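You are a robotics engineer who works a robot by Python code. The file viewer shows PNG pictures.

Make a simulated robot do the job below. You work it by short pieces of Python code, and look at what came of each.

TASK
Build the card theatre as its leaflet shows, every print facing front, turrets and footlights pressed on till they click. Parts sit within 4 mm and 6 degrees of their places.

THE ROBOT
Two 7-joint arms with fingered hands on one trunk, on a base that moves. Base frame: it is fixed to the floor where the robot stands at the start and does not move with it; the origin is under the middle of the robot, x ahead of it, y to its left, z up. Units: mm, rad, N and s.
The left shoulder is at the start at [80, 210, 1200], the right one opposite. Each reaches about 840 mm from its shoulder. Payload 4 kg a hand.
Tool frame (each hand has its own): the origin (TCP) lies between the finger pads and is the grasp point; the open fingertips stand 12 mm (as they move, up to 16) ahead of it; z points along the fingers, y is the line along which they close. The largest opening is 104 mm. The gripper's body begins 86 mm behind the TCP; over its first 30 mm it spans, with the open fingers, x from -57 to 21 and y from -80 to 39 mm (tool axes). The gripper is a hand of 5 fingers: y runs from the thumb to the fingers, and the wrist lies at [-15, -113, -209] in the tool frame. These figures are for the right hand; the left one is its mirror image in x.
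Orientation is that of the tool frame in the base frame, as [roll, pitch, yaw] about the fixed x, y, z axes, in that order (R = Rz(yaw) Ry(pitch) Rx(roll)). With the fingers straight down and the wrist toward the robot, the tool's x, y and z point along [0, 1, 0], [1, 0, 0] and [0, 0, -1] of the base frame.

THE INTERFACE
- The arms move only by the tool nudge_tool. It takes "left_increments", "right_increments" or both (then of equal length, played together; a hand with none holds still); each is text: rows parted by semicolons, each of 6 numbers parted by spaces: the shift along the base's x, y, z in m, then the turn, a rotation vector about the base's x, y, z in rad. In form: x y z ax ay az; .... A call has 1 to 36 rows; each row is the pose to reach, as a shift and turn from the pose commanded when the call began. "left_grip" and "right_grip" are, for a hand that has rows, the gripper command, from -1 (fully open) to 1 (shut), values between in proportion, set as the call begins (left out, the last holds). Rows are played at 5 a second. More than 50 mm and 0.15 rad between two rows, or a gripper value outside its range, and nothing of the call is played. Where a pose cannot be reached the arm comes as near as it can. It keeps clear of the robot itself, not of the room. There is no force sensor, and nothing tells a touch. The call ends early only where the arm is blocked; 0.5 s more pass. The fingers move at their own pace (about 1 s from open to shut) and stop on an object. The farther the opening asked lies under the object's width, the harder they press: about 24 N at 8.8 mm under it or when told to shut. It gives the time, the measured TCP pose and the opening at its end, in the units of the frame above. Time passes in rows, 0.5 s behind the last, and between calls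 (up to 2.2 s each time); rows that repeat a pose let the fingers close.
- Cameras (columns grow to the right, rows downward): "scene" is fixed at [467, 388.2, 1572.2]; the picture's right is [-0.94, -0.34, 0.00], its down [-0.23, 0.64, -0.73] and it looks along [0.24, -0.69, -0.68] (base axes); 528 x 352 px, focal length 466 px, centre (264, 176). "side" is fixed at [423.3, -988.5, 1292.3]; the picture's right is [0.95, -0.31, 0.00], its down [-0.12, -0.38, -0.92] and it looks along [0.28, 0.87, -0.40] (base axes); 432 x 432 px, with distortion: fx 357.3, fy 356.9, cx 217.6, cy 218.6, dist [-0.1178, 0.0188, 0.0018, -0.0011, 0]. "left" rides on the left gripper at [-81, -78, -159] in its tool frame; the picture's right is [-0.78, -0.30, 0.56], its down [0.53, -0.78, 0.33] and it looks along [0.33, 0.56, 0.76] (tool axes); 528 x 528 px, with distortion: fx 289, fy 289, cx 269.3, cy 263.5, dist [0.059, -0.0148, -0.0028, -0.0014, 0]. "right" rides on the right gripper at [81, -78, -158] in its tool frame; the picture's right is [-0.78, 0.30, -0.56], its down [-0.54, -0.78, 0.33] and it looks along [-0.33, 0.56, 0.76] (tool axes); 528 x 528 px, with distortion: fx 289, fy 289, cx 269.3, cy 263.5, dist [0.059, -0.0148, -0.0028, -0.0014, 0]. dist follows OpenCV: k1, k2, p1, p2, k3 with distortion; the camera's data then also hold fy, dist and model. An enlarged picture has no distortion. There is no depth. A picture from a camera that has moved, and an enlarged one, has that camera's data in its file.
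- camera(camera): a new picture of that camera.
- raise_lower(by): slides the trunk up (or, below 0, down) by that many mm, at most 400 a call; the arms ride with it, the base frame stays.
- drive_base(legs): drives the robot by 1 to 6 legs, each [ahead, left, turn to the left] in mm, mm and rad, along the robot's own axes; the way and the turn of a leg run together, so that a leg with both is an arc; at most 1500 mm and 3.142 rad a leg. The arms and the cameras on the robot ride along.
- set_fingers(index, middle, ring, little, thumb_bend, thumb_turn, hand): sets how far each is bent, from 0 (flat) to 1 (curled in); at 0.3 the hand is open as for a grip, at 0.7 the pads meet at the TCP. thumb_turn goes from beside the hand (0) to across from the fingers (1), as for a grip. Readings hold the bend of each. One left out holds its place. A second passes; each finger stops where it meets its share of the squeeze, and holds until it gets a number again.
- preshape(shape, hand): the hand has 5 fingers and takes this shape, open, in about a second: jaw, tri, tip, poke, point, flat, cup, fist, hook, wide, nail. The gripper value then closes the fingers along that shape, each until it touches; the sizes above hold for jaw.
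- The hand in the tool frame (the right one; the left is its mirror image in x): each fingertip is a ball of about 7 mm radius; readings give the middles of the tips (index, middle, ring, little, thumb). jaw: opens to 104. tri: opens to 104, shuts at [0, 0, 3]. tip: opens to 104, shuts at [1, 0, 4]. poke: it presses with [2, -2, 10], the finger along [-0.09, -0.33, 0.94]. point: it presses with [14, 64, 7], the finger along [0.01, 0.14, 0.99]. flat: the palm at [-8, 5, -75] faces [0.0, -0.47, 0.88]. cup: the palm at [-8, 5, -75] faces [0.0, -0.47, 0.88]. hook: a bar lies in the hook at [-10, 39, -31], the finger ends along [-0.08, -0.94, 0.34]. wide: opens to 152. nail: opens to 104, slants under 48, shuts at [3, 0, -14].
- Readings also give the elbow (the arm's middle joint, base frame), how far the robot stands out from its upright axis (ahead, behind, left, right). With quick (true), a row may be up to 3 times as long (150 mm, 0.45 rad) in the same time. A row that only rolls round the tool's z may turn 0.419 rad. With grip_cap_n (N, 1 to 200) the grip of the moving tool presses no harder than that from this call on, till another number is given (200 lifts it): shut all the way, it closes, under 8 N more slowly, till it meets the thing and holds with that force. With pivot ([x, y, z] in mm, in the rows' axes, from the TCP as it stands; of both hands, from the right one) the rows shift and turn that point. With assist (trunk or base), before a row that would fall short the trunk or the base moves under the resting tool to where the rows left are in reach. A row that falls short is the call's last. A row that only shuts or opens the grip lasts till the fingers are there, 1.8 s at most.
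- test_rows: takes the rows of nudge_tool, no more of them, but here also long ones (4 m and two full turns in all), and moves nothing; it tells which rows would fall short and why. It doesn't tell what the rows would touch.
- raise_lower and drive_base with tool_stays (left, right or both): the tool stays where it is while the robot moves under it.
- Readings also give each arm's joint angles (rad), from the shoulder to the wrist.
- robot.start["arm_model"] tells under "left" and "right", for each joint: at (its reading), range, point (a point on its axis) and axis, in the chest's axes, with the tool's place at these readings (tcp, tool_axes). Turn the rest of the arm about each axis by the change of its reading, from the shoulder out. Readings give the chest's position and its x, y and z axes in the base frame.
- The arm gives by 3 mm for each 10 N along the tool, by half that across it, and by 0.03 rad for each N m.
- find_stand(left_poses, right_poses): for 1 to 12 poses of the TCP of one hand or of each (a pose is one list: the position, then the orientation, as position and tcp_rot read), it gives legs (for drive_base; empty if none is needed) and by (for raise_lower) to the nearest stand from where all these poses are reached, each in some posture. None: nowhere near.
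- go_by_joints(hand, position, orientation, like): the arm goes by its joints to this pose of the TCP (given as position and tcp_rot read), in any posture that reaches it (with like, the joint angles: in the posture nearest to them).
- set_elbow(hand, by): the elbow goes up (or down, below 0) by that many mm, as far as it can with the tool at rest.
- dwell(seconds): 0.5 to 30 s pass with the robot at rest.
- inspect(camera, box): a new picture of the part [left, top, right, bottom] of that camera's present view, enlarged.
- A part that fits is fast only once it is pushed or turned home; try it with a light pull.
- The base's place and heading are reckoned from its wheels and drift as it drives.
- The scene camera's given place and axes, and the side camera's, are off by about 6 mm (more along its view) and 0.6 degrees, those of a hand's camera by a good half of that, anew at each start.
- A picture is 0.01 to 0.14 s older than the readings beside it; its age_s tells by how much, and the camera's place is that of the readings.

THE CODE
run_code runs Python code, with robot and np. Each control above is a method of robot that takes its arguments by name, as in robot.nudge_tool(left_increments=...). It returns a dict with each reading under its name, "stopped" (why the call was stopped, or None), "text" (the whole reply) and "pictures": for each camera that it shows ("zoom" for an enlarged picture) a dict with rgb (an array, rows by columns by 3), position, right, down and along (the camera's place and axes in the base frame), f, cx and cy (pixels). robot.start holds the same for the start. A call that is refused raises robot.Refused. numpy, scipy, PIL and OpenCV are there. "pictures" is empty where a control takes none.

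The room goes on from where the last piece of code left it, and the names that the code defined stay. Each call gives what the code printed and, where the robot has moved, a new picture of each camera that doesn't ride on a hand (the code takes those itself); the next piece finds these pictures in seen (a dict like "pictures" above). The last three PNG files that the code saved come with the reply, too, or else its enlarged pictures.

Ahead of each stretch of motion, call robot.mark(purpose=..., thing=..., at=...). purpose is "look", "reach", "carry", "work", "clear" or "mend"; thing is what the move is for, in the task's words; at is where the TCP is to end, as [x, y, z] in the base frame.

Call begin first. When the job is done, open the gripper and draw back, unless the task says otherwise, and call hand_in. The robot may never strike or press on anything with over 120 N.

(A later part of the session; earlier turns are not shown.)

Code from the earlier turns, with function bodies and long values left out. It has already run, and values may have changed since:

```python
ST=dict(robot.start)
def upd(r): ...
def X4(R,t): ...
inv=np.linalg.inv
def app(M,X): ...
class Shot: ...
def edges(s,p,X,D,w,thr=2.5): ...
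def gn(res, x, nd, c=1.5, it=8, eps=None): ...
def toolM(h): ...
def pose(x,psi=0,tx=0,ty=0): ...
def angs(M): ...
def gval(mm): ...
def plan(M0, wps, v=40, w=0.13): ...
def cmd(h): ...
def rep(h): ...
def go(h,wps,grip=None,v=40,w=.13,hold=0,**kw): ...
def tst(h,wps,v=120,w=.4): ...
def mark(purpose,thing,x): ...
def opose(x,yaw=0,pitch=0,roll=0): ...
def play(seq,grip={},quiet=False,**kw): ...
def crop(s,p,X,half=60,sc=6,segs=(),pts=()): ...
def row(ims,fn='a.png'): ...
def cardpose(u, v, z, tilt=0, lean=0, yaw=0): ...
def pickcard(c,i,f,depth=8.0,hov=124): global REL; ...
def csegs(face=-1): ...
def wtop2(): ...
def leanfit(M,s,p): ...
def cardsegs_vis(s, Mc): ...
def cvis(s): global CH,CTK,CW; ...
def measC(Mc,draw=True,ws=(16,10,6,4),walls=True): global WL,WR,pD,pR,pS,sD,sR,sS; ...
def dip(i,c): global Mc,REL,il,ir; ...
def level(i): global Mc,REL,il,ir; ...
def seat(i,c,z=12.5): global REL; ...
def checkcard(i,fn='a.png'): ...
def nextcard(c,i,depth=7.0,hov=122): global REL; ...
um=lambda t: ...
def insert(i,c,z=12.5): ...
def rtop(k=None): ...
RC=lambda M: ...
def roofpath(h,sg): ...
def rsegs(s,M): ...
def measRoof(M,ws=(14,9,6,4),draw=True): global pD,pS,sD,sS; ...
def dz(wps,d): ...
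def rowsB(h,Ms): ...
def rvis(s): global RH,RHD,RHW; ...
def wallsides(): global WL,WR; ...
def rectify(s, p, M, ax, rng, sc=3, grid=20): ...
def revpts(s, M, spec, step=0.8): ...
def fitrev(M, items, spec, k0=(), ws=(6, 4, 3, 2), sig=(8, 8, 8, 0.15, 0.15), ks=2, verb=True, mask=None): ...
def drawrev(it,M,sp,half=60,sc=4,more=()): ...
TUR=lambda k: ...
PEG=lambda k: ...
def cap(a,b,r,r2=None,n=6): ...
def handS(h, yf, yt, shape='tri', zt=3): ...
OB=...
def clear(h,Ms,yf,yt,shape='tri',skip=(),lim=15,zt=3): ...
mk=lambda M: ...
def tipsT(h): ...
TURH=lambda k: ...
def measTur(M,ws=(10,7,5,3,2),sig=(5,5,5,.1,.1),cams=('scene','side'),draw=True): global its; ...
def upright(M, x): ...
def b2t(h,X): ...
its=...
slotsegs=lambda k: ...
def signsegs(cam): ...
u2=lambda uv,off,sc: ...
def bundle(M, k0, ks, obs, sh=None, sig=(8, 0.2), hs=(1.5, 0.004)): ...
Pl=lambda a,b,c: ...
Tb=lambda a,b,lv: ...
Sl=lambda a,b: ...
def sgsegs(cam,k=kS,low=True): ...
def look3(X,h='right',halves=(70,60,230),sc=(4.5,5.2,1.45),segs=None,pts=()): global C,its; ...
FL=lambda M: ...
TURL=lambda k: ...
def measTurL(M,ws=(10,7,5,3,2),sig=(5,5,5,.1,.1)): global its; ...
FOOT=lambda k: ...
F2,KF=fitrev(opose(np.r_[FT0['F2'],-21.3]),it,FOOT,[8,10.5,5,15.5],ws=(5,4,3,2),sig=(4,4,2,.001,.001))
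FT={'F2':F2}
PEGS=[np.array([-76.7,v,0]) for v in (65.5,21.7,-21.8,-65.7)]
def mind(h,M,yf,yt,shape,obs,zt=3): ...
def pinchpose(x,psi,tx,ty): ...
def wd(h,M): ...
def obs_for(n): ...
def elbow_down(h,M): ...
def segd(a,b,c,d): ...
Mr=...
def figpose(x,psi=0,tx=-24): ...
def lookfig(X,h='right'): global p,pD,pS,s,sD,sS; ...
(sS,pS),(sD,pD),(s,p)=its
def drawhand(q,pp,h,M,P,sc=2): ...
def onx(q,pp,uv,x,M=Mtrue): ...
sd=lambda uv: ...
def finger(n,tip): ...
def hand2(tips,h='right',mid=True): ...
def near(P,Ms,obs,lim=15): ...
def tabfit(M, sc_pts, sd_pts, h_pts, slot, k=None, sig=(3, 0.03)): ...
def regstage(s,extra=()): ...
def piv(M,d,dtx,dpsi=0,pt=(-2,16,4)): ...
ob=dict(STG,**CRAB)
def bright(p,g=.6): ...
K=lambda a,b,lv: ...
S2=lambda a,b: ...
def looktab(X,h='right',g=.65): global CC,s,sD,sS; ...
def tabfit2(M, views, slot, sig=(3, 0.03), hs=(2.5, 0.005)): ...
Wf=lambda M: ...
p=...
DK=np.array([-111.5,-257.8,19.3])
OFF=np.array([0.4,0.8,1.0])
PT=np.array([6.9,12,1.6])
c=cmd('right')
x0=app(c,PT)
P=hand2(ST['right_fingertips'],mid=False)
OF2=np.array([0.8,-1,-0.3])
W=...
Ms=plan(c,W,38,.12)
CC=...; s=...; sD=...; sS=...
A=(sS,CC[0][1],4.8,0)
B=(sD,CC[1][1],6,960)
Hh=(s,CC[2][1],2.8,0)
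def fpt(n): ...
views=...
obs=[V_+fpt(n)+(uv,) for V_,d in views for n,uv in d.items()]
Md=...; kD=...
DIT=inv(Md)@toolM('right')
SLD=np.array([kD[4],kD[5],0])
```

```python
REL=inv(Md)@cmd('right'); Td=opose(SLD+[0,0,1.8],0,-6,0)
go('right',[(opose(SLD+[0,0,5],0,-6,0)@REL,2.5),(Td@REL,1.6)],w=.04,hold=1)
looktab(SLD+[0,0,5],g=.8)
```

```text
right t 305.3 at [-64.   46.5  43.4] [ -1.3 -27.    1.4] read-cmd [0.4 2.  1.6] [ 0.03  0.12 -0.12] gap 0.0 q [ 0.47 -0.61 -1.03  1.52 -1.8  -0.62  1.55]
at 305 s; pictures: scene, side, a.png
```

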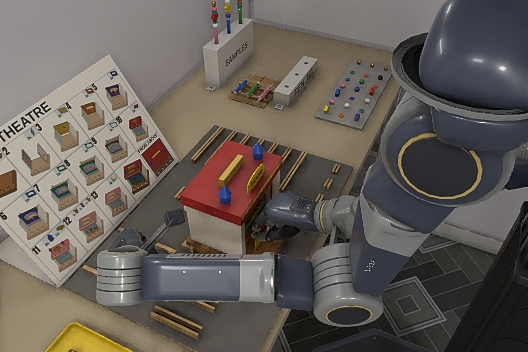

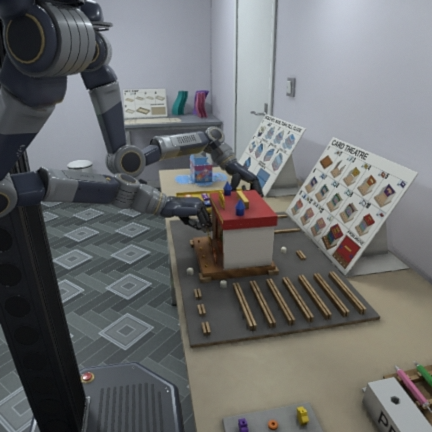

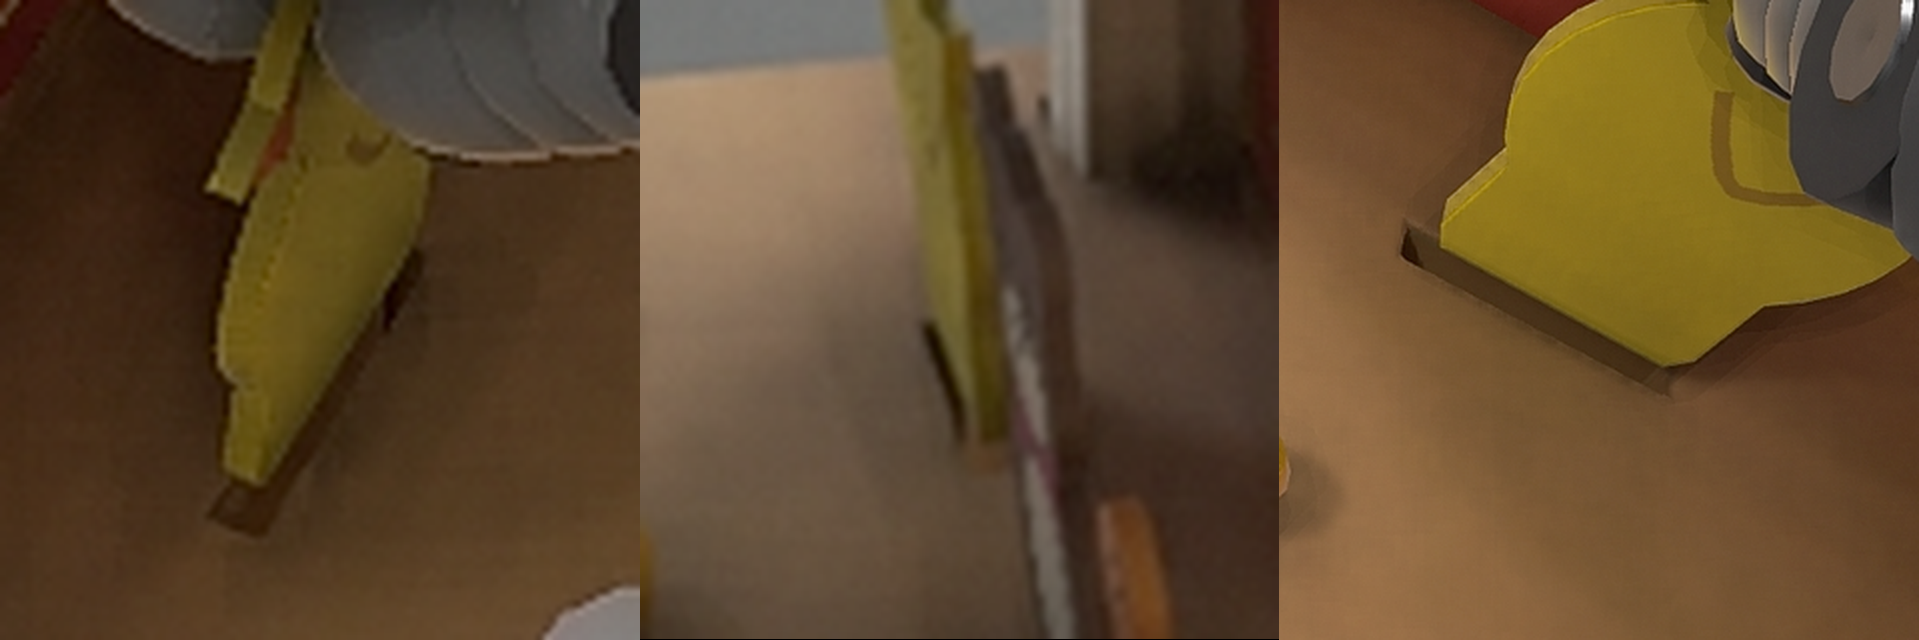

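```python
views=[((sS,CC[0][1],6.4,0),{'BL1':(223,468),'FL1':(256,484),'FL2':(266,396),'BL2':(231,388),'Fbeak':(240,203),'Bbeak':(204,188),'sBL':(207,516),'sFL':(262,537),'sFR':(426,255)}),
 ((sD,CC[1][1],7.1,640),{'FR0':(979,441),'BR0':(1008,438),'sFL':(919,320),'sFR':(971,470)}),
 ((s,CC[2][1],2,1279),{'FL1':(1442,222),'BL1':(1446,200),'FL0':(1441,247),'FR0':(1663,367),'FR1':(1695,361),'FL2':(1507,164),'FR2':(1761,306),'sBL':(1407,225),'sFL':(1400,258),'sFR':(1669,398)})]
obs=[V_+fpt(n)+(uv,) for V_,d in views for n,uv in d.items()]
Md,k2=bundle(Td,kD,np.array([.02,.1,.3,.1,.2,.2,.1,.15,.3,.3,4,4]),obs,s,sig=(3,.015),hs=(3,.008)); c=np.array([k2[4],k2[5],0])
print('tab ends - slot',(app(Md,(0,k2[1],0))-c).round(2),(app(Md,(0,-k2[1],0))-c).round(2))
```

```text
pos [-49.15  45.55   1.77] zyx [-0.16 -6.12  0.53] k [  0.97   9.87   9.01   1.48 -49.49  45.8    1.46  10.33  18.14  35.48 -17.31  34.06] cam [0.4 3.3 0. ] 
res [0.8 0.8 0.6 1.8 0.5 0.3 1.1 0.6 2.5 1.  1.8 1.1 0.9 1.8 0.4 3.3 2.1 0.9 0.7 1.  0.8 0.9 0.2]
tab ends - slot [0.36 9.62 1.86] [  0.32 -10.11   1.68]
at 305 s; pictures: none, as the robot has not moved
```

```python
c=cmd('right'); a=c.copy(); a[:3,3]+=[-0.3,0.2,-0.6]; b=a.copy(); b[:3,3]+=[0,0,-1.2]; d=a.copy(); d[:3,3]+=[0,0,-2.6]
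play({'right':[a,b,d,d]}); looktab(SLD+[0,0,5],g=.8)
```

```text
right t 306.2 at [-64.2  46.4  40.3] [ -1.3 -27.    1.3] read-cmd [0.4 1.6 1.6] [-0.08  0.13 -0.18] gap 0.0 q [ 0.47 -0.6  -1.03  1.51 -1.81 -0.63  1.56]
at 306 s; pictures: scene, side, a.png
```

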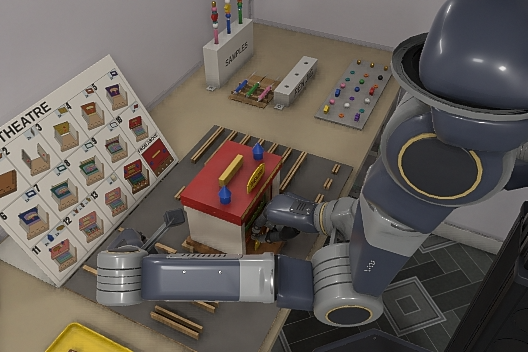

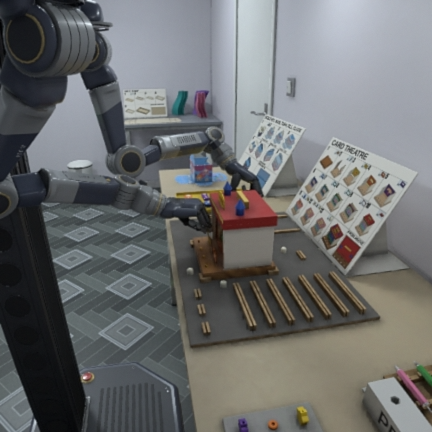

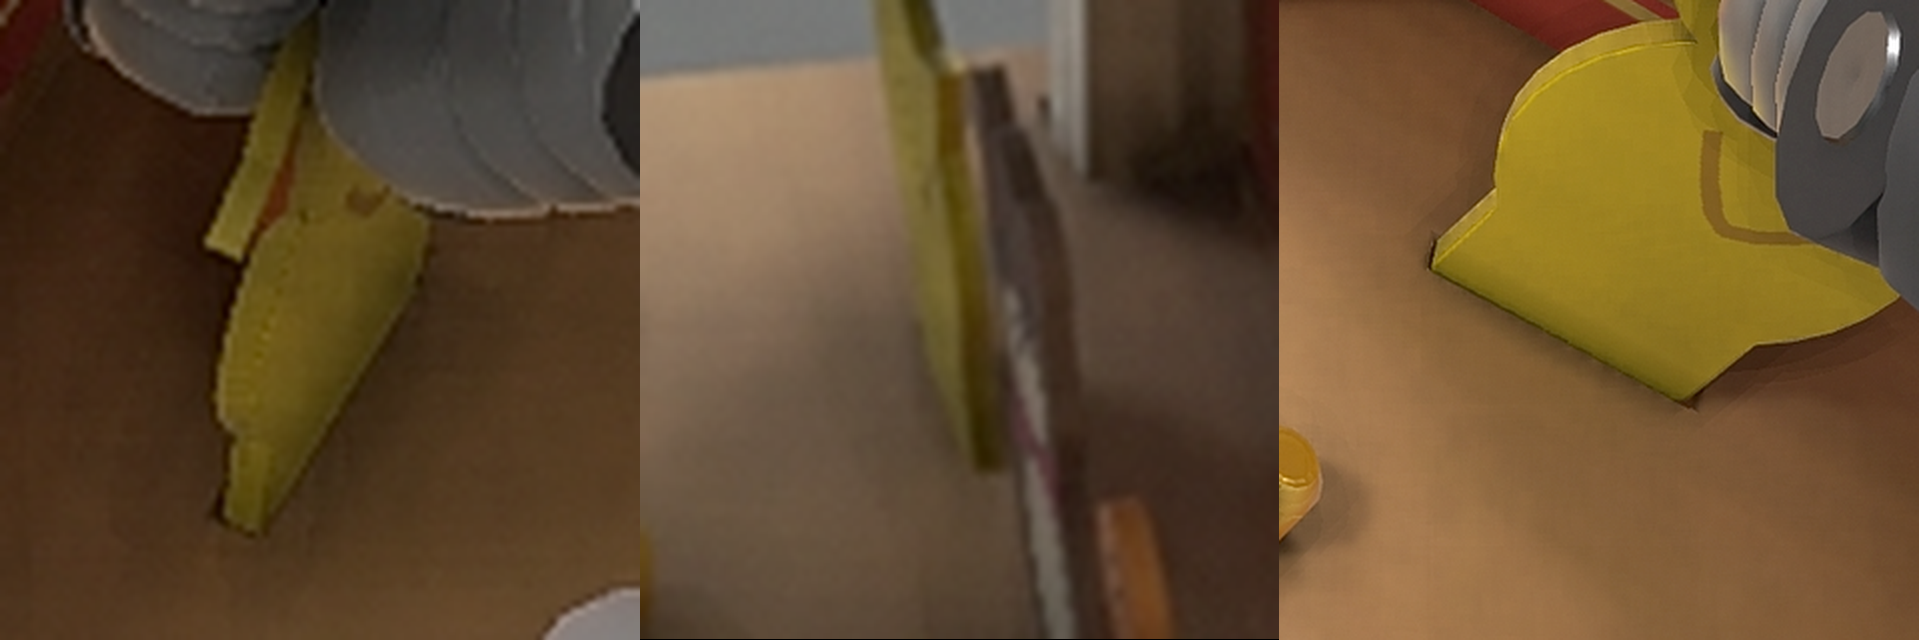

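```python
Md=opose([-49.5,45.8,-1.5],-0.1,-6.1,0.5); REL=inv(Md)@cmd('right')
go('right',[opose([-49.3,45.8,-9.2],0,-3,0)@REL],v=2.2,w=.025,hold=1)
mark('clear','duck figure',[-100,30,70])
r=upd(robot.set_fingers(index=0.54,thumb_bend=0.72,hand='right')); print(ST['right_bend'],np.array(ST['right_fingertips'])[[0,4]])
looktab(SLD+[0,0,8],g=.8); _=measRoof(Mr,ws=(6,4),draw=False)
C0=cmd('right'); M0=X4(C0[:3,:3],C0[:3,3]+[-0.5,1.3,1]); Po=hand2(ST['right_fingertips'],mid=False)
ob['duck']=((-54,28,0),(-46.5,64,38)); print(near(Po,plan(M0,Wf(M0),3,.03),ob,10))
```

```text
right t 307.7 at [-64.7  45.   32. ] [ -1.1 -24.1   0.9] read-cmd [-2.4 -0.1  0.3] [ 0.15 -0.11 -0.25] gap 0.0 q [ 0.52 -0.61 -1.05  1.52 -1.72 -0.61  1.46]
[0.5, 0.95, 0.95, 0.96, 0.74, 0.99] [[ 6.4 30.3  5.9]
 [ 5.8 -4.4  2.8]]
fit ['scene 308/362', 'side 337/361'] [] pos [ 22.94   0.8  131.14] zyx [0.14 0.14 0.04]
{('fingers', 'roof'): (4.7, 0), ('fingers', 'redL'): (7.2, 0), ('fingers', 'redtL'): (5.4, 0), ('fingers', 'duck'): (7.1, 0), ('thumb', 'duck'): (3.2, 5)}
at 309 s; pictures: scene, side, a.png
```

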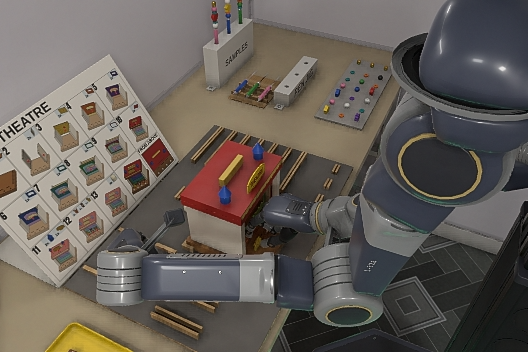

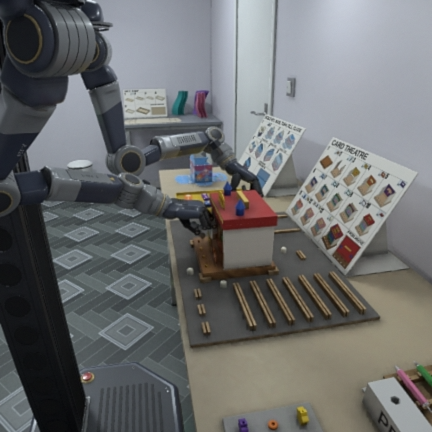

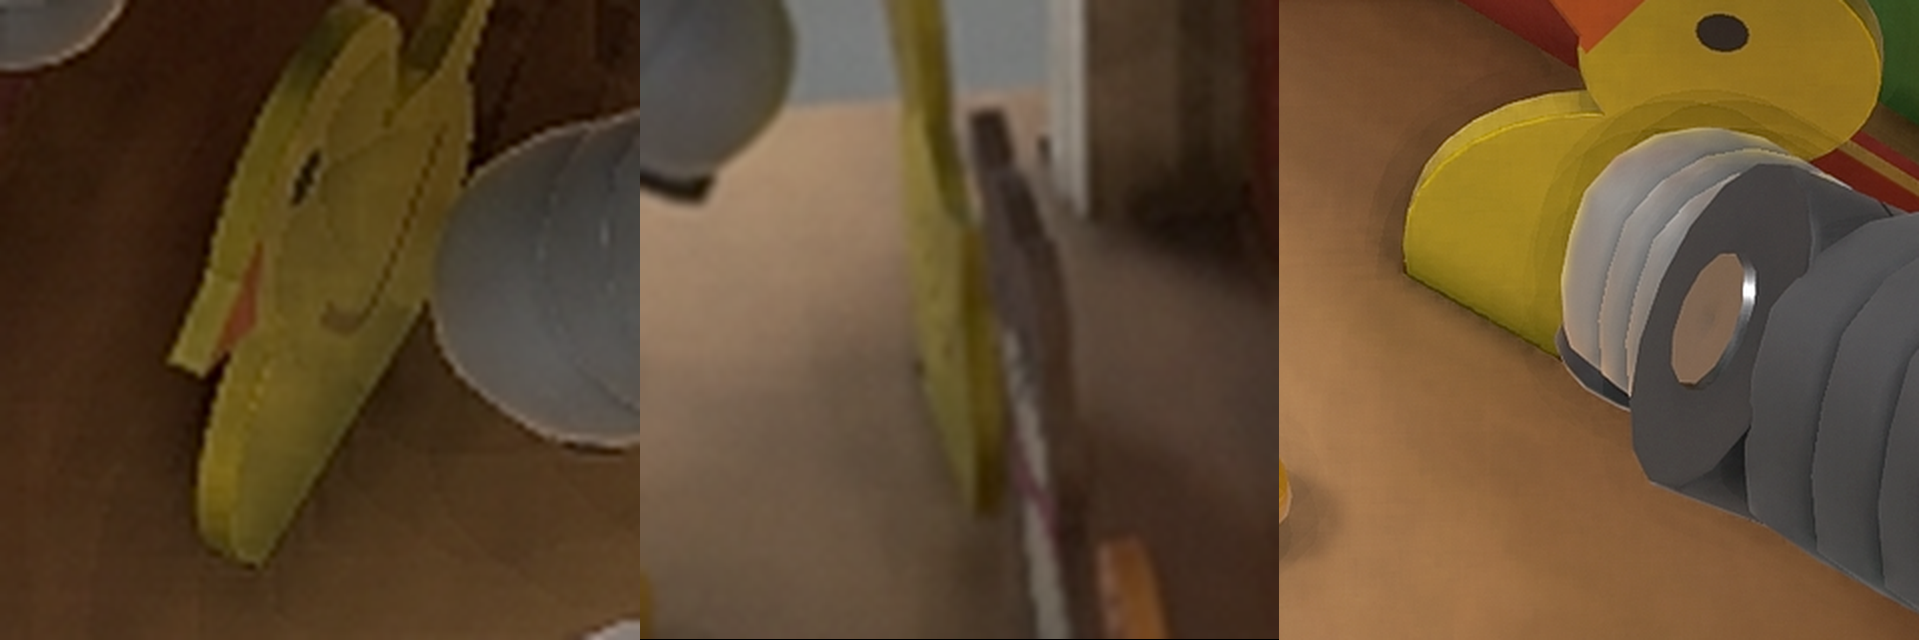

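```python
PP=np.array([0.5,0,4.0])
def fpose(x,psi,ty=26,tx=-2,h='right'): return pose(x,psi,tx,ty if h=='right' else -ty)@X4(np.eye(3),-PP*([1,1,1] if h=='right' else [-1,1,1]))
f1=FT['F1'][:3,3]; f2=FT['F2'][:3,3]
for n in FT: ob[n]=OB[n]
ob['mat']=OB['mat']; ob['sign']=OB['sign']; ob['turR']=OB['turR']; ob['turL']=OB['turL']
W=[(w,v) for w,v in zip(Wf(C0)[:4],(5,6,7,18))]+[pose([-110,10,62],-25,-26,8),fpose(f1+[-8,0,62],-68),(fpose(f1+[-4,0,42],-72),25)]
Ms=plan(C0,W,36,.12); print(len(Ms),near(Po,[X4(M[:3,:3],M[:3,3]+[-0.5,1.3,1]) for M in Ms],ob,12))
W2=[fpose(f1+[0,0,10],-72),fpose(f1+[0,0,50],-72),fpose(PEGS[2]+[0,0,22],-68),fpose(PEGS[2]+[0,0,10],-68),fpose(PEGS[2]+[-20,0,45],-68),fpose(f2+[-20,0,55],-20),fpose(f2+[0,0,10],-15),fpose(f2+[-20,0,55],-20),fpose(PEGS[3]+[0,0,30],-60),fpose(PEGS[3]+[0,0,10],-60)]
tst('right',W+W2,60,.2)
```

```text
16 {('fingers', 'roof'): (5.6, 0), ('fingers', 'redL'): (7.5, 0), ('fingers', 'redtL'): (6.0, 0), ('fingers', 'duck'): (7.8, 0), ('thumb', 'duck'): (3.2, 1), ('fingers', 'redtop'): (12.0, 1)}
25 every row is in reach
at 309 s; pictures: scene, side
```

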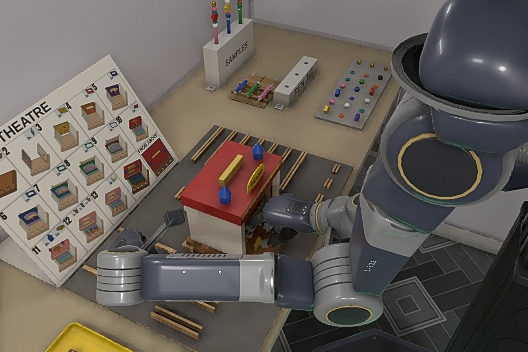

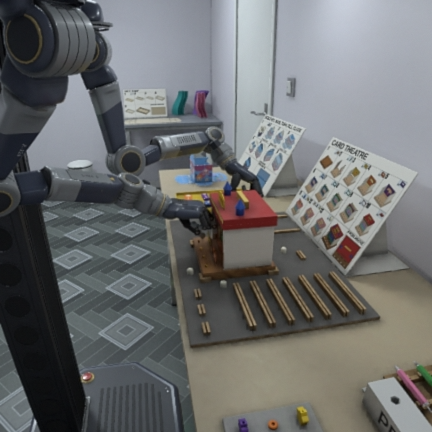

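```python
Ms=plan(C0,W[:-1],36,.13)
play({'right':Ms[:7]},quiet=True); mark('reach','footlight',f1+[0,0,14]); play({'right':Ms[7:]},quiet=True)
upd(robot.preshape(shape='tip',hand='right')); print(np.array(ST['right_fingertips']))
go('right',[fpose(f1+[-3,0,44],-72),fpose(f1+[0,0,30],-72)],grip=gval(25),v=10,hold=1,grip_cap_n=20)
print(ST['right_bend'],np.array(ST['right_fingertips']))
def lookfoot(X,h='right',hs=(90,100,260)):
    global sS,sD,s,pS,pD,p
    tp=list(tipsT(h)[[0,4]]); sS=Shot('scene'); sD=Shot('side'); s=Shot(h); pS=sS.zoom([X]); pD=sD.zoom([X]); p=s.zoom([X])
    row([crop(q,pp,X,hh,320/hh,pts=tp)[0] for q,pp,hh in zip((sS,sD,s),(pS,pD,p),hs)])
_=measRoof(Mr,ws=(6,4),draw=False); lookfoot(f1+[0,0,16])
```

```text
[[ -0.2  57.6   3.3]
 [ -9.8  -5.  -46.2]
 [-24.8  -7.6 -55.9]
 [-35.7  -8.2 -61.7]
 [  0.  -57.9   2.1]]
right t 315.3 at [-118.7  -52.9   12.7] [-72.  -2.  26.] read-cmd [-1.   2.4  0.5] [ 0.03 -0.01 -0.05] gap 25.8 q [ 0.5  -0.64 -1.03  1.58 -1.42 -1.21  2.32]
[0.61, 0.93, 0.95, 0.96, 0.59, 1.0] [[  1.4  18.    4.3]
 [-10.   -2.5 -46.8]
 [-24.5  -7.1 -54.3]
 [-35.7  -8.2 -61.7]
 [ -0.6 -21.2   3.4]]
fit ['scene 278/361', 'side 336/361'] [] pos [ 22.9    0.81 131.14] zyx [0.13 0.11 0.04]
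at 315 s; pictures: scene, side, a.png
```

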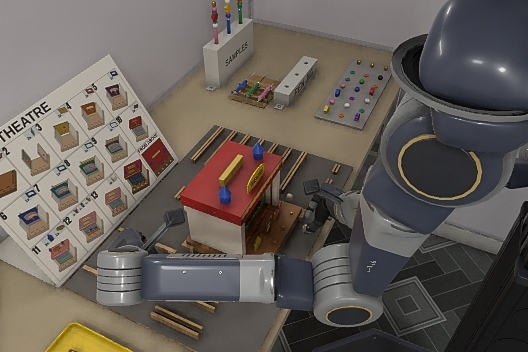

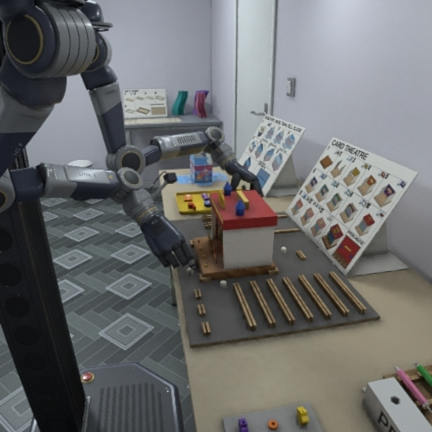

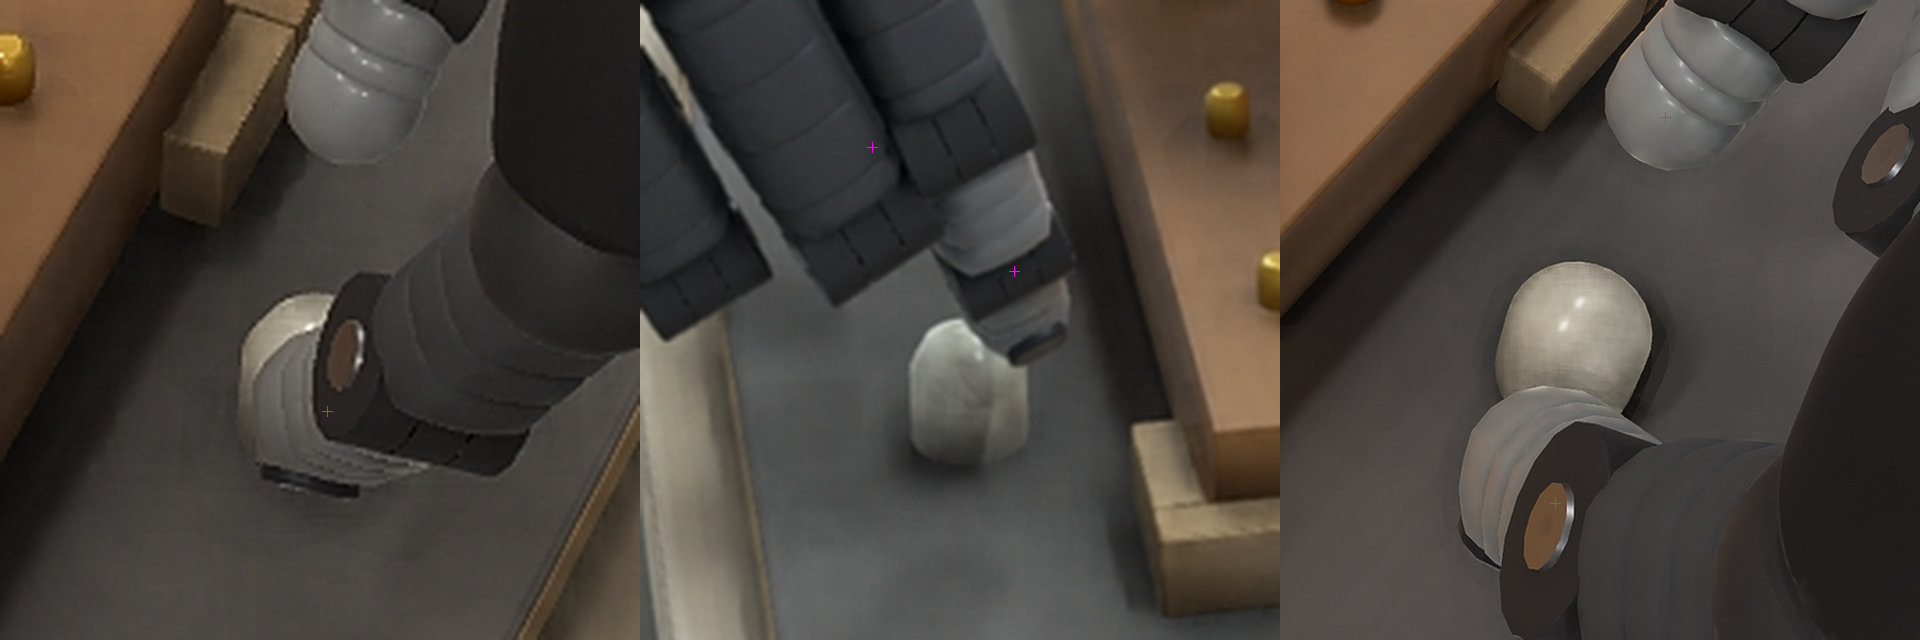

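```python
FOOTH=lambda k:[('b',KF[2],KF[3],75,16),('s',KF[0],0,KF[0],KF[1],6),('b',KF[0],KF[1],(55,100),6),('b',KF[0],KF[1],(-100,-55),6)]
it=(s,p); Fh,_=fitrev(FT['F1'],[it],FOOTH,ws=(16,12,8,5,3,2),sig=(4,4,4,.001,.001))
Fh2,_=fitrev(X4(np.eye(3),np.r_[Fh[:2,3],f1[2]]),[it],FOOTH,ws=(8,5,3,2),sig=(4,4,.01,.001,.001))
def ballfit(X0,items,r0=7.3,ws=(10,7,5,3,2)):
    # items: (shot, picture, angle range in the picture, degrees; 90 = down)
    y=np.r_[X0,r0].astype(float)
    def pts(q,rg,y):
        d=y[:3]-q.M[:3,3]; d/=np.linalg.norm(d); a=q.M[:3,0]-d*(q.M[:3,0]@d); a/=np.linalg.norm(a); b=np.cross(d,a); t=np.radians(np.linspace(*rg,24))[:,None]
        return y[:3]+y[3]*(np.cos(t)*a+np.sin(t)*b),-np.sin(t)*a+np.cos(t)*b
    for w in ws:
        dat=[(q,pp,rg)+edges(q,pp,*pts(q,rg,y),w) for q,pp,rg in items]
        res=lambda y:np.concatenate([((q.pr(pp,pts(q,rg,y)[0])-m)*n).sum(1)[ok]/.7 for q,pp,rg,ok,m,n in dat]+[(y[:3]-X0)/4,[(y[3]-r0)/.3]])
        y,H=gn(res,y,sum(d[3].sum() for d in dat),c=max(.7,w/2.5))
    print('ball',y.round(2),'- read',(y[:3]-X0).round(2)); return y,[pts(q,rg,y)[0] for q,pp,rg in items]
ti=tipsT('right')[0]
yb,PB=ballfit(ti,[(sS,pS,(20,200)),(sD,pD,(-20,25)),(sD,pD,(110,150))])
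yh,PH=ballfit(ti,[(s,p,(40,220))],r0=yb[3])
ims=[crop(sS,pS,ti,45,7,pts=PB[0][::3])[0],crop(sD,pD,ti,45,7,pts=list(PB[1][::4])+list(PB[2][::4]))[0],drawrev(it,Fh,FOOTH(0),110,3)]
row(ims)
```

```text
rev ['right 29/39'] pos [-113.8   -54.62  -19.93] axis deg [-0. -0.] k [] sd [0.08 0.24 0.53]
rev ['right 31/39'] pos [-113.62  -55.2   -21.23] axis deg [-0. -0.] k [] sd [0.03 0.04 0.01]
ball [-110.51  -72.67    7.98    6.66] - read [-0.35 -3.67 -2.07]
ball [-109.9   -70.53   10.86    6.65] - read [ 0.27 -1.54  0.82]
at 315 s; pictures: a.png
```

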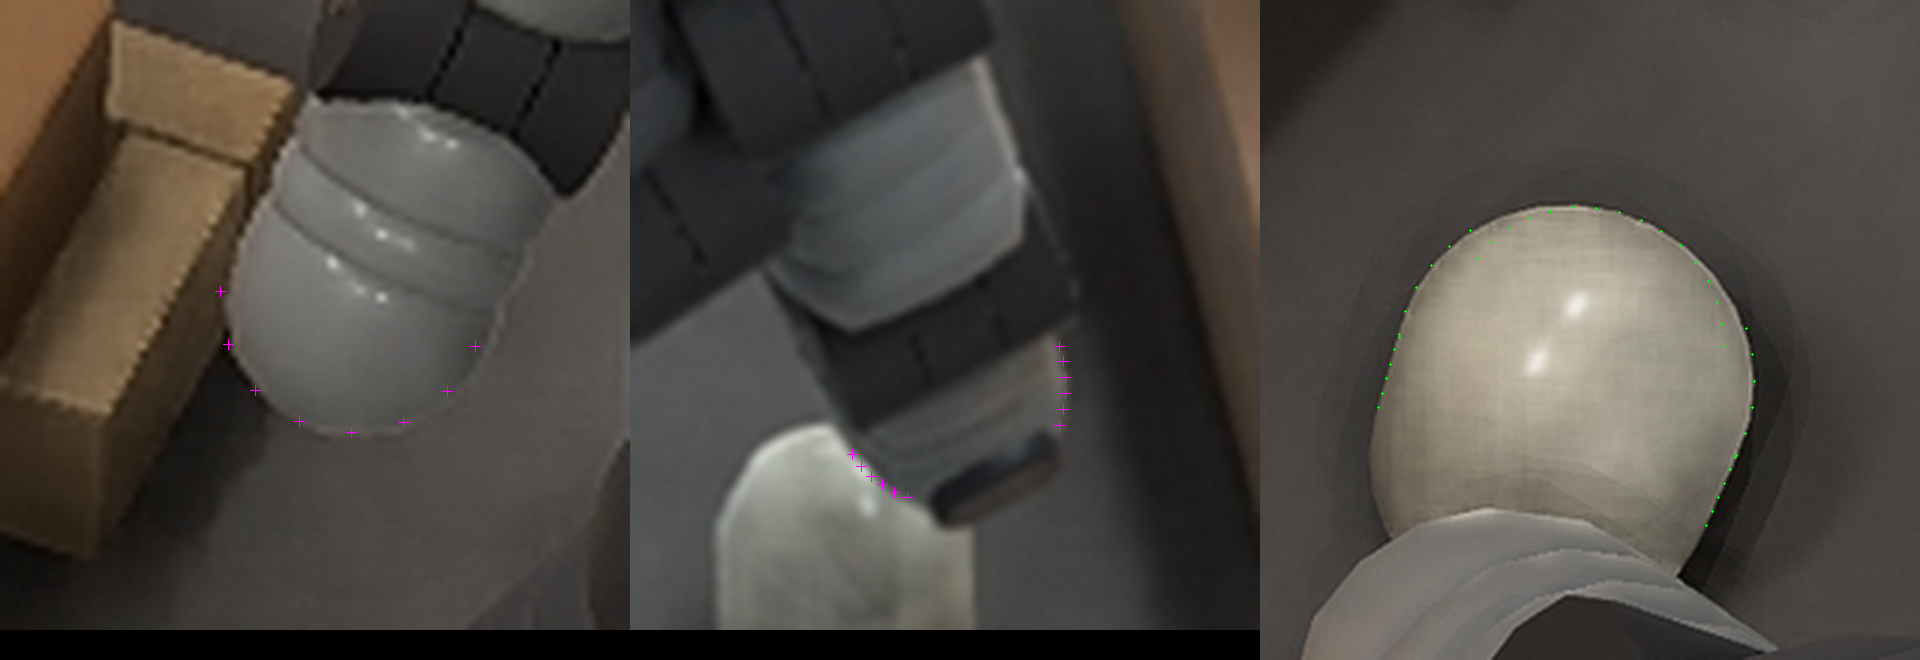

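```python
c=cmd('right'); ex=np.array([0.95,0.31,0]); ey=np.array([0.31,-0.95,0])
a=c.copy(); a[:3,3]+=1.3*ex+1.3*ey+[0,0,-8]; b=a.copy(); b[2,3]-=10.9
go('right',[a,b],v=6,hold=1,quiet=True)
ti=tipsT('right')[0]; lookfoot(f1+[0,0,10]); yb,PB=ballfit(ti+[-0.3,-3,-2],[(sS,pS,(20,200)),(sD,pD,(-20,25)),(sD,pD,(110,150))],r0=6.7); print('ball - footlight',(yb[:3]-f1).round(2))
```

```text
ball [-109.09  -74.16  -10.76    6.92] - read [-0.61  1.41 -0.72]
ball - footlight [  6.42 -19.47  10.47]
at 317 s; pictures: scene, side, a.png
```

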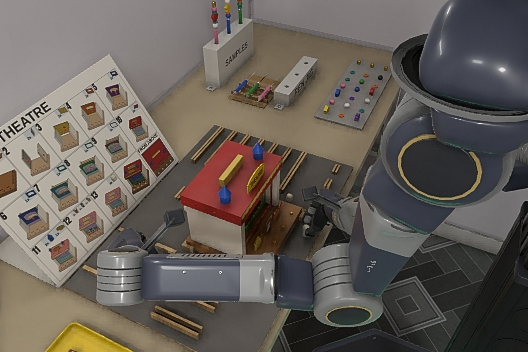

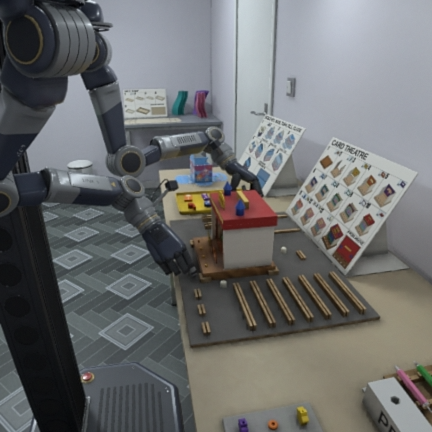

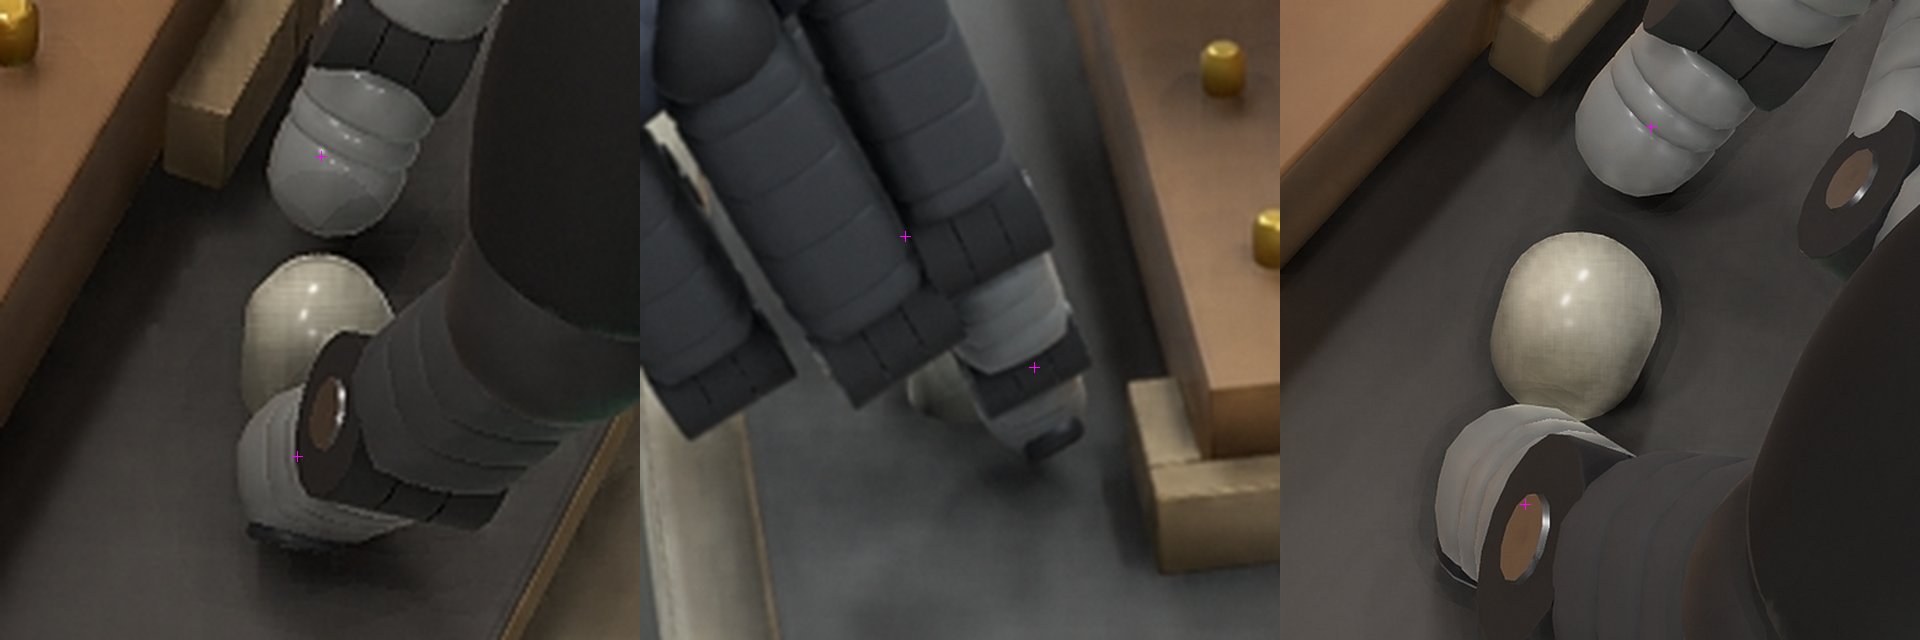

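```python
go('right',[cmd('right')],grip=1,hold=1,grip_cap_n=16)
print(ST['right_bend'],np.array(ST['right_fingertips'])[[0,4]]); lookfoot(f1+[0,0,10])
```

```text
right t 318.2 at [-115.9  -54.7   -5.5] [-72.  -2.  26.] read-cmd [0.2 1.4 1.2] [ 0.03 -0.01 -0.05] gap 10.4 q [ 0.51 -0.61 -1.02  1.51 -1.41 -1.19  2.36]
[0.67, 0.97, 0.99, 1.0, 0.66, 1.0] [[  1.5  10.    3.4]
 [  0.1 -12.5   3.5]]
at 318 s; pictures: scene, side, a.png
```

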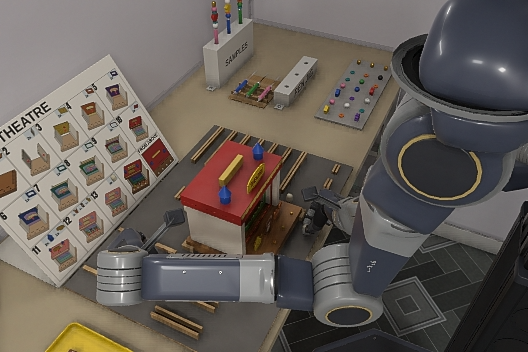

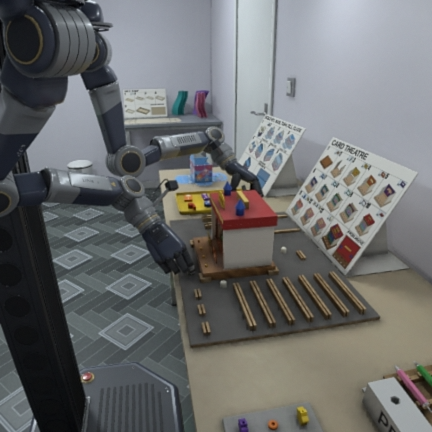

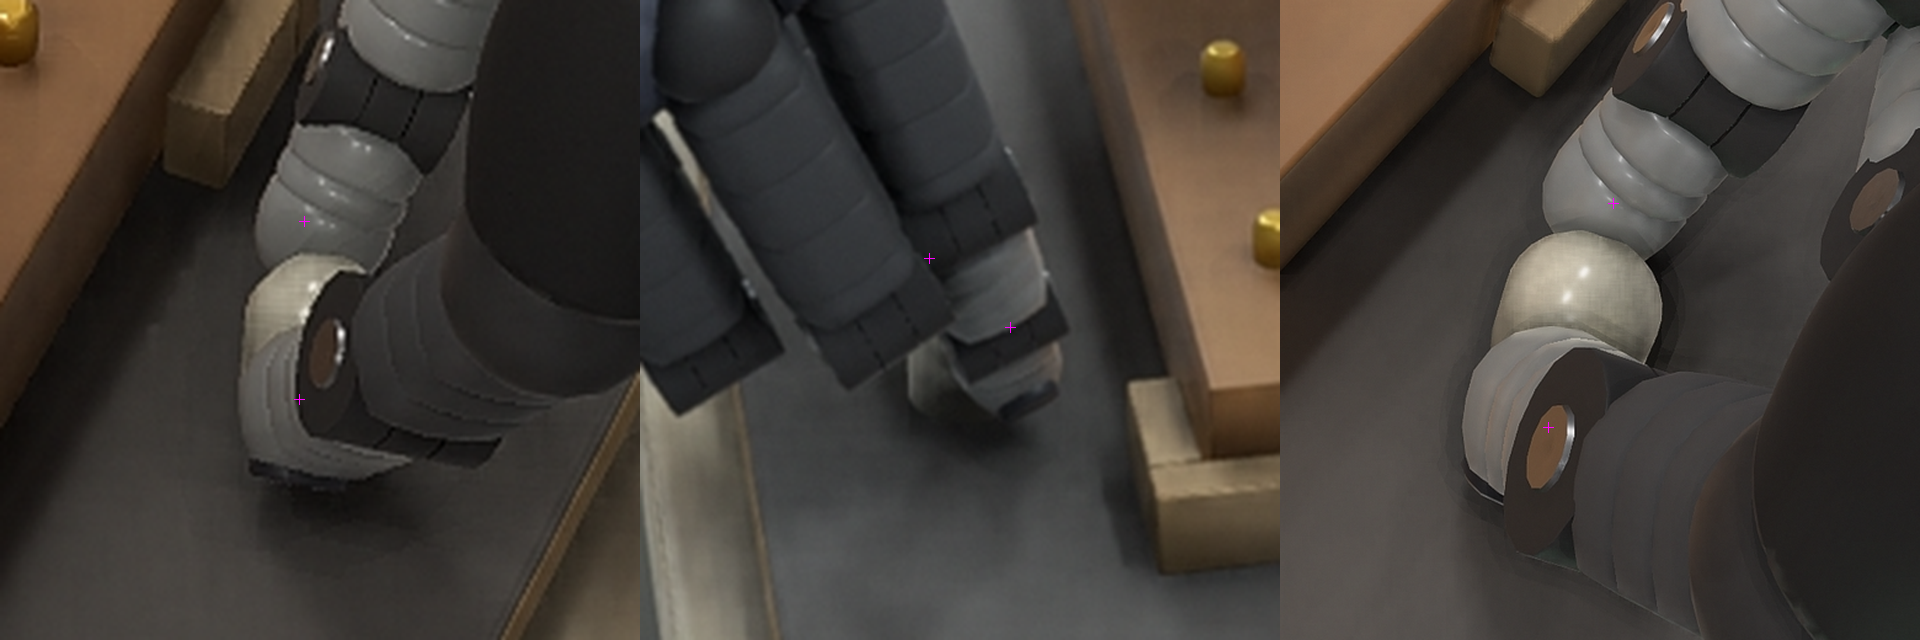

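```python
RELF=inv(FT['F1'])@cmd('right'); P=hand2(ST['right_fingertips'],mid=False); Pop=hand2([(1,16,4),(0,0,0),(0,0,0),(0,0,0),(0,-18,3)],mid=False)
sS=Shot('scene'); sD=Shot('side'); PGM=[]
for pg in PEGS:
    M,k=fitrev(opose(pg),[(q,q.zoom([pg])) for q in (sS,sD)],lambda k:[('s',k[0],0,k[0],4,8),('f',k[0],0,70,8)],[2.85],ws=(4,3,2),sig=(1,1,.2,.001,.001),ks=.15); PGM.append(M[:3,3].copy())
ob.pop('F1',None); o2={k:v for k,v in ob.items() if k not in ('plate','mat','peg2')}
for dps in (0,8,14,22):
    Ms=[opose(PEGS[2]+[0,0,z],dps)@RELF for z in (0,8,16,28)]; print(-72+dps,near(P,Ms,o2,14),'| open',near(Pop,Ms,o2,10))
```

```text
rev ['scene 3/5', 'side 24/24'] pos [-76.25  65.94   0.  ] axis deg [ 0. -0.] k [2.87] sd [0.08 0.17 0.12]
rev ['scene 21/21', 'side 24/24'] pos [-76.13  21.7    0.03] axis deg [-0. -0.] k [2.82] sd [0.05 0.11 0.11]
rev ['scene 21/24', 'side 24/24'] pos [-76.08 -21.98   0.  ] axis deg [0. 0.] k [2.8] sd [0.05 0.11 0.11]
rev ['scene 24/24', 'side 24/24'] pos [-76.23 -65.81   0.19] axis deg [0. 0.] k [2.92] sd [0.05 0.11 0.1 ]
-72 {('fingers', 'cbody'): (10.7, 0), ('fingers', 'clawL'): (9.7, 1), ('fingers', 'clawR'): (12.3, 1)} | open {('fingers', 'cbody'): (9.0, 0), ('fingers', 'clawL'): (8.7, 1), ('fingers', 'clawR'): (8.8, 1)}
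-64 {('fingers', 'cbody'): (8.1, 0), ('fingers', 'clawL'): (7.1, 1), ('fingers', 'clawR'): (9.3, 0)} | open {('fingers', 'cbody'): (5.6, 0), ('fingers', 'clawL'): (5.6, 1), ('fingers', 'clawR'): (5.9, 1)}
-58 {('fingers', 'cbody'): (6.3, 0), ('fingers', 'clawL'): (5.3, 1), ('fingers', 'clawR'): (7.1, 0)} | open {('fingers', 'cbody'): (3.2, 0), ('fingers', 'clawL'): (2.9, 0), ('fingers', 'clawR'): (3.3, 0)}
-50 {('fingers', 'cbody'): (4.0, 0), ('fingers', 'clawL'): (2.9, 1), ('fingers', 'clawR'): (4.3, 0)} | open {('fingers', 'cbody'): (0.3, 0), ('fingers', 'clawL'): (-0.5, 0), ('fingers', 'clawR'): (0.3, 0)}
at 318 s; pictures: 1345_zoom.png, 1346_zoom.png, 1347_zoom.png
```

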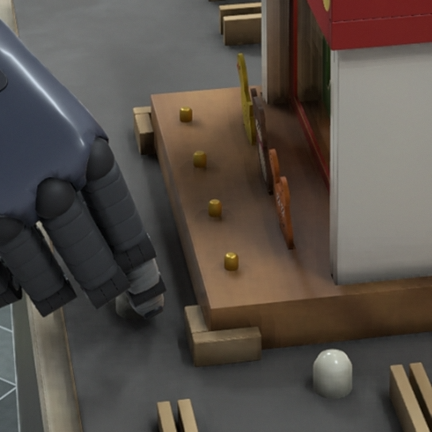

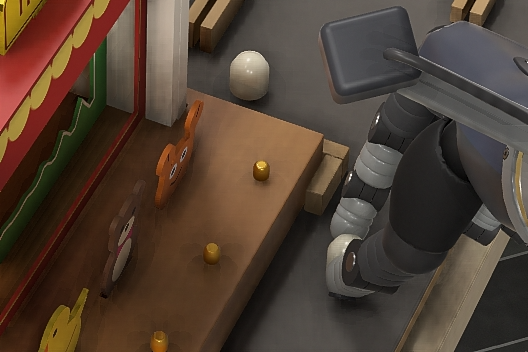

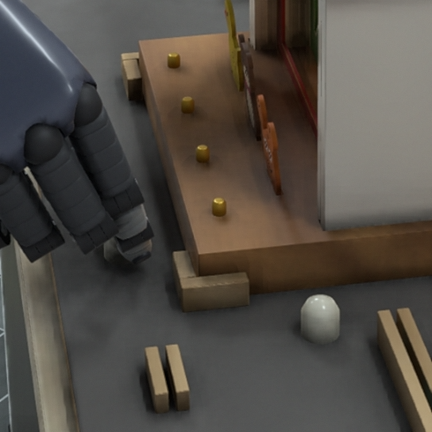

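```python
pg=PGM[2]*[1,1,0]
W=[(opose(f1+[0,0,16])@RELF,12),opose(f1+[4,3,38],2)@RELF,opose(pg+[-6,-5,22],6)@RELF,(opose(pg+[0,0,17],6)@RELF,8),(opose(pg+[0,0,11],6)@RELF,5)]
Ms=plan(cmd('right'),W,22,.1); print(near(P,Ms,ob,8))
if tst('right',W,22,.1):
    mark('carry','footlight',pg+[0,0,14]); go('right',W,v=22,w=.1,hold=1)
    print(np.array(ST['right_fingertips'])[[0,4]]); lookfoot(pg+[0,0,14],hs=(70,70,200))
```

```text
{('fingers', 'clawL'): (7.1, 6)}
8 every row is in reach
right t 320.2 at [-76.9 -22.   25.8] [-66.   -2.   25.9] read-cmd [-0.5  1.5  0.3] [-0.02  0.1  -0.03] gap 10.3 q [ 0.62 -0.52 -1.24  1.54 -1.31 -1.25  2.18]
[[  1.5  10.    3.4]
 [  0.1 -12.5   3.5]]
at 320 s; pictures: scene, side, a.png
```

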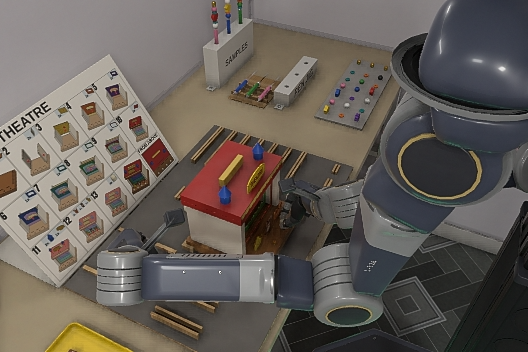

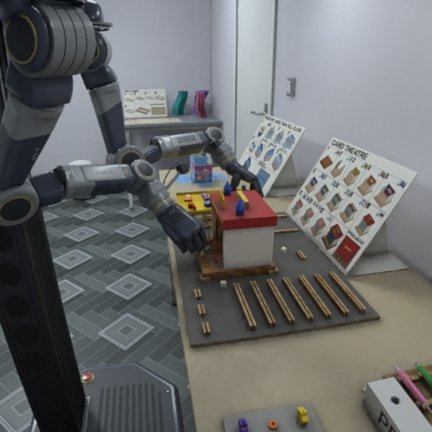

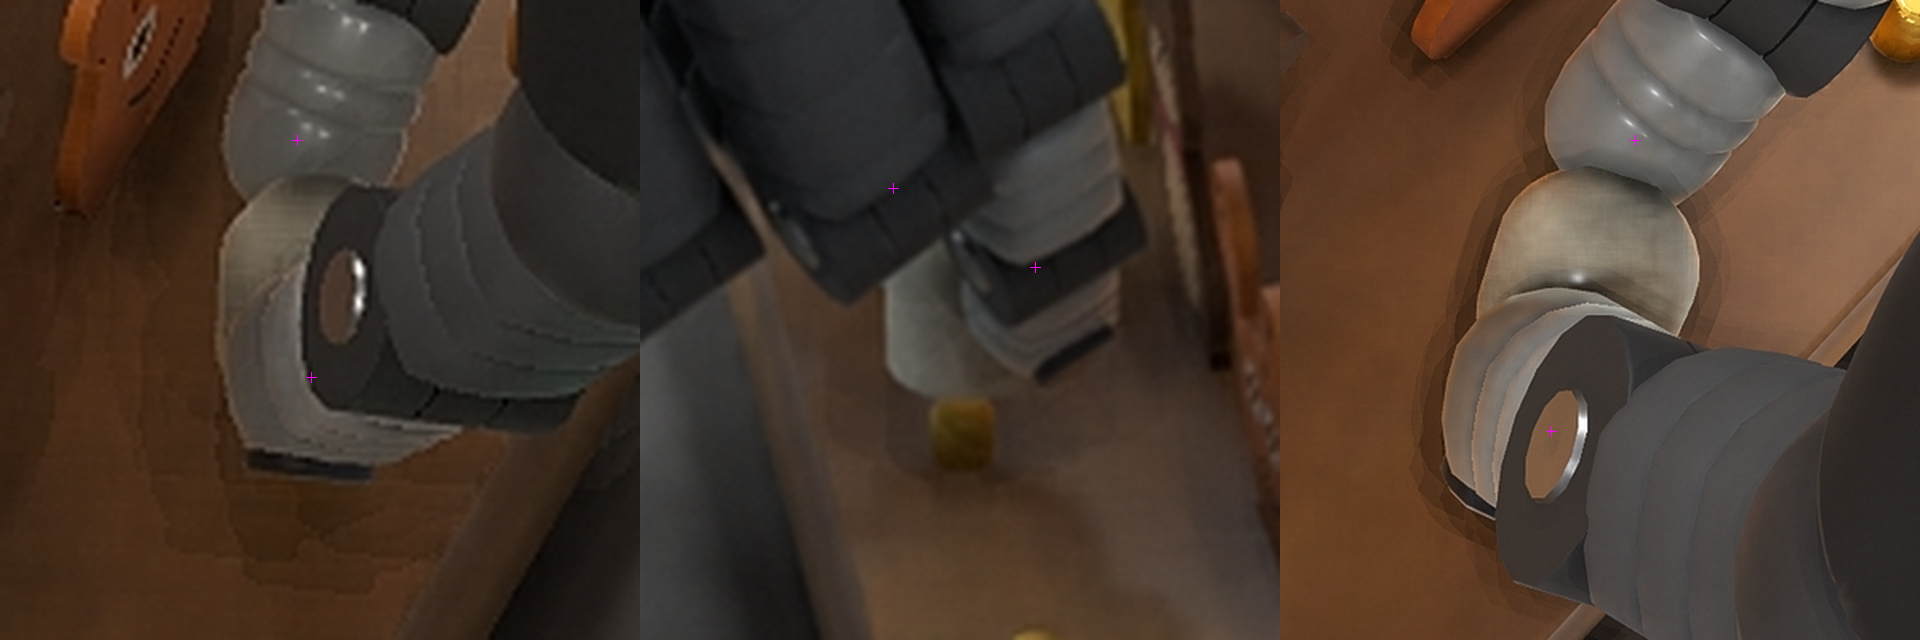

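```python
FSC=lambda k:[('l',KF[0],4,KF[0],KF[1],8),('l',KF[0],KF[1],KF[2],KF[3],8),('b',KF[2],KF[3],(-5,55),10)]
FSD=lambda k:[('l',KF[0],0,KF[0],7.5,10),('f',KF[0],0,(-82,20),18)]
def measFoot(M,ws=(9,7,5,3,2),sig=(3,3,3,.03,.03),sp=(FSC,FSD)):
    global its
    X=app(M,(0,0,7)); its=[(q,q.zoom([X]),f) for q,f in zip((Shot('scene'),Shot('side')),sp) if f]
    M,_=fitrev(M,its,None,ws=ws,sig=sig); row([drawrev((i[0],bright(i[1],.75)),M,i[2](0),50,8) for i in its]); return M
Mf=measFoot(opose(pg+[0,0,11])); print('offset',(Mf[:3,3]-pg).round(2))
```

```text
rev ['scene 25/25', 'side 26/28'] pos [-75.72 -22.02  10.42] axis deg [ 0.9 -0.6] k [] sd [0.11 0.26 0.1 ]
offset [ 0.37 -0.03 10.42]
at 320 s; pictures: a.png
```

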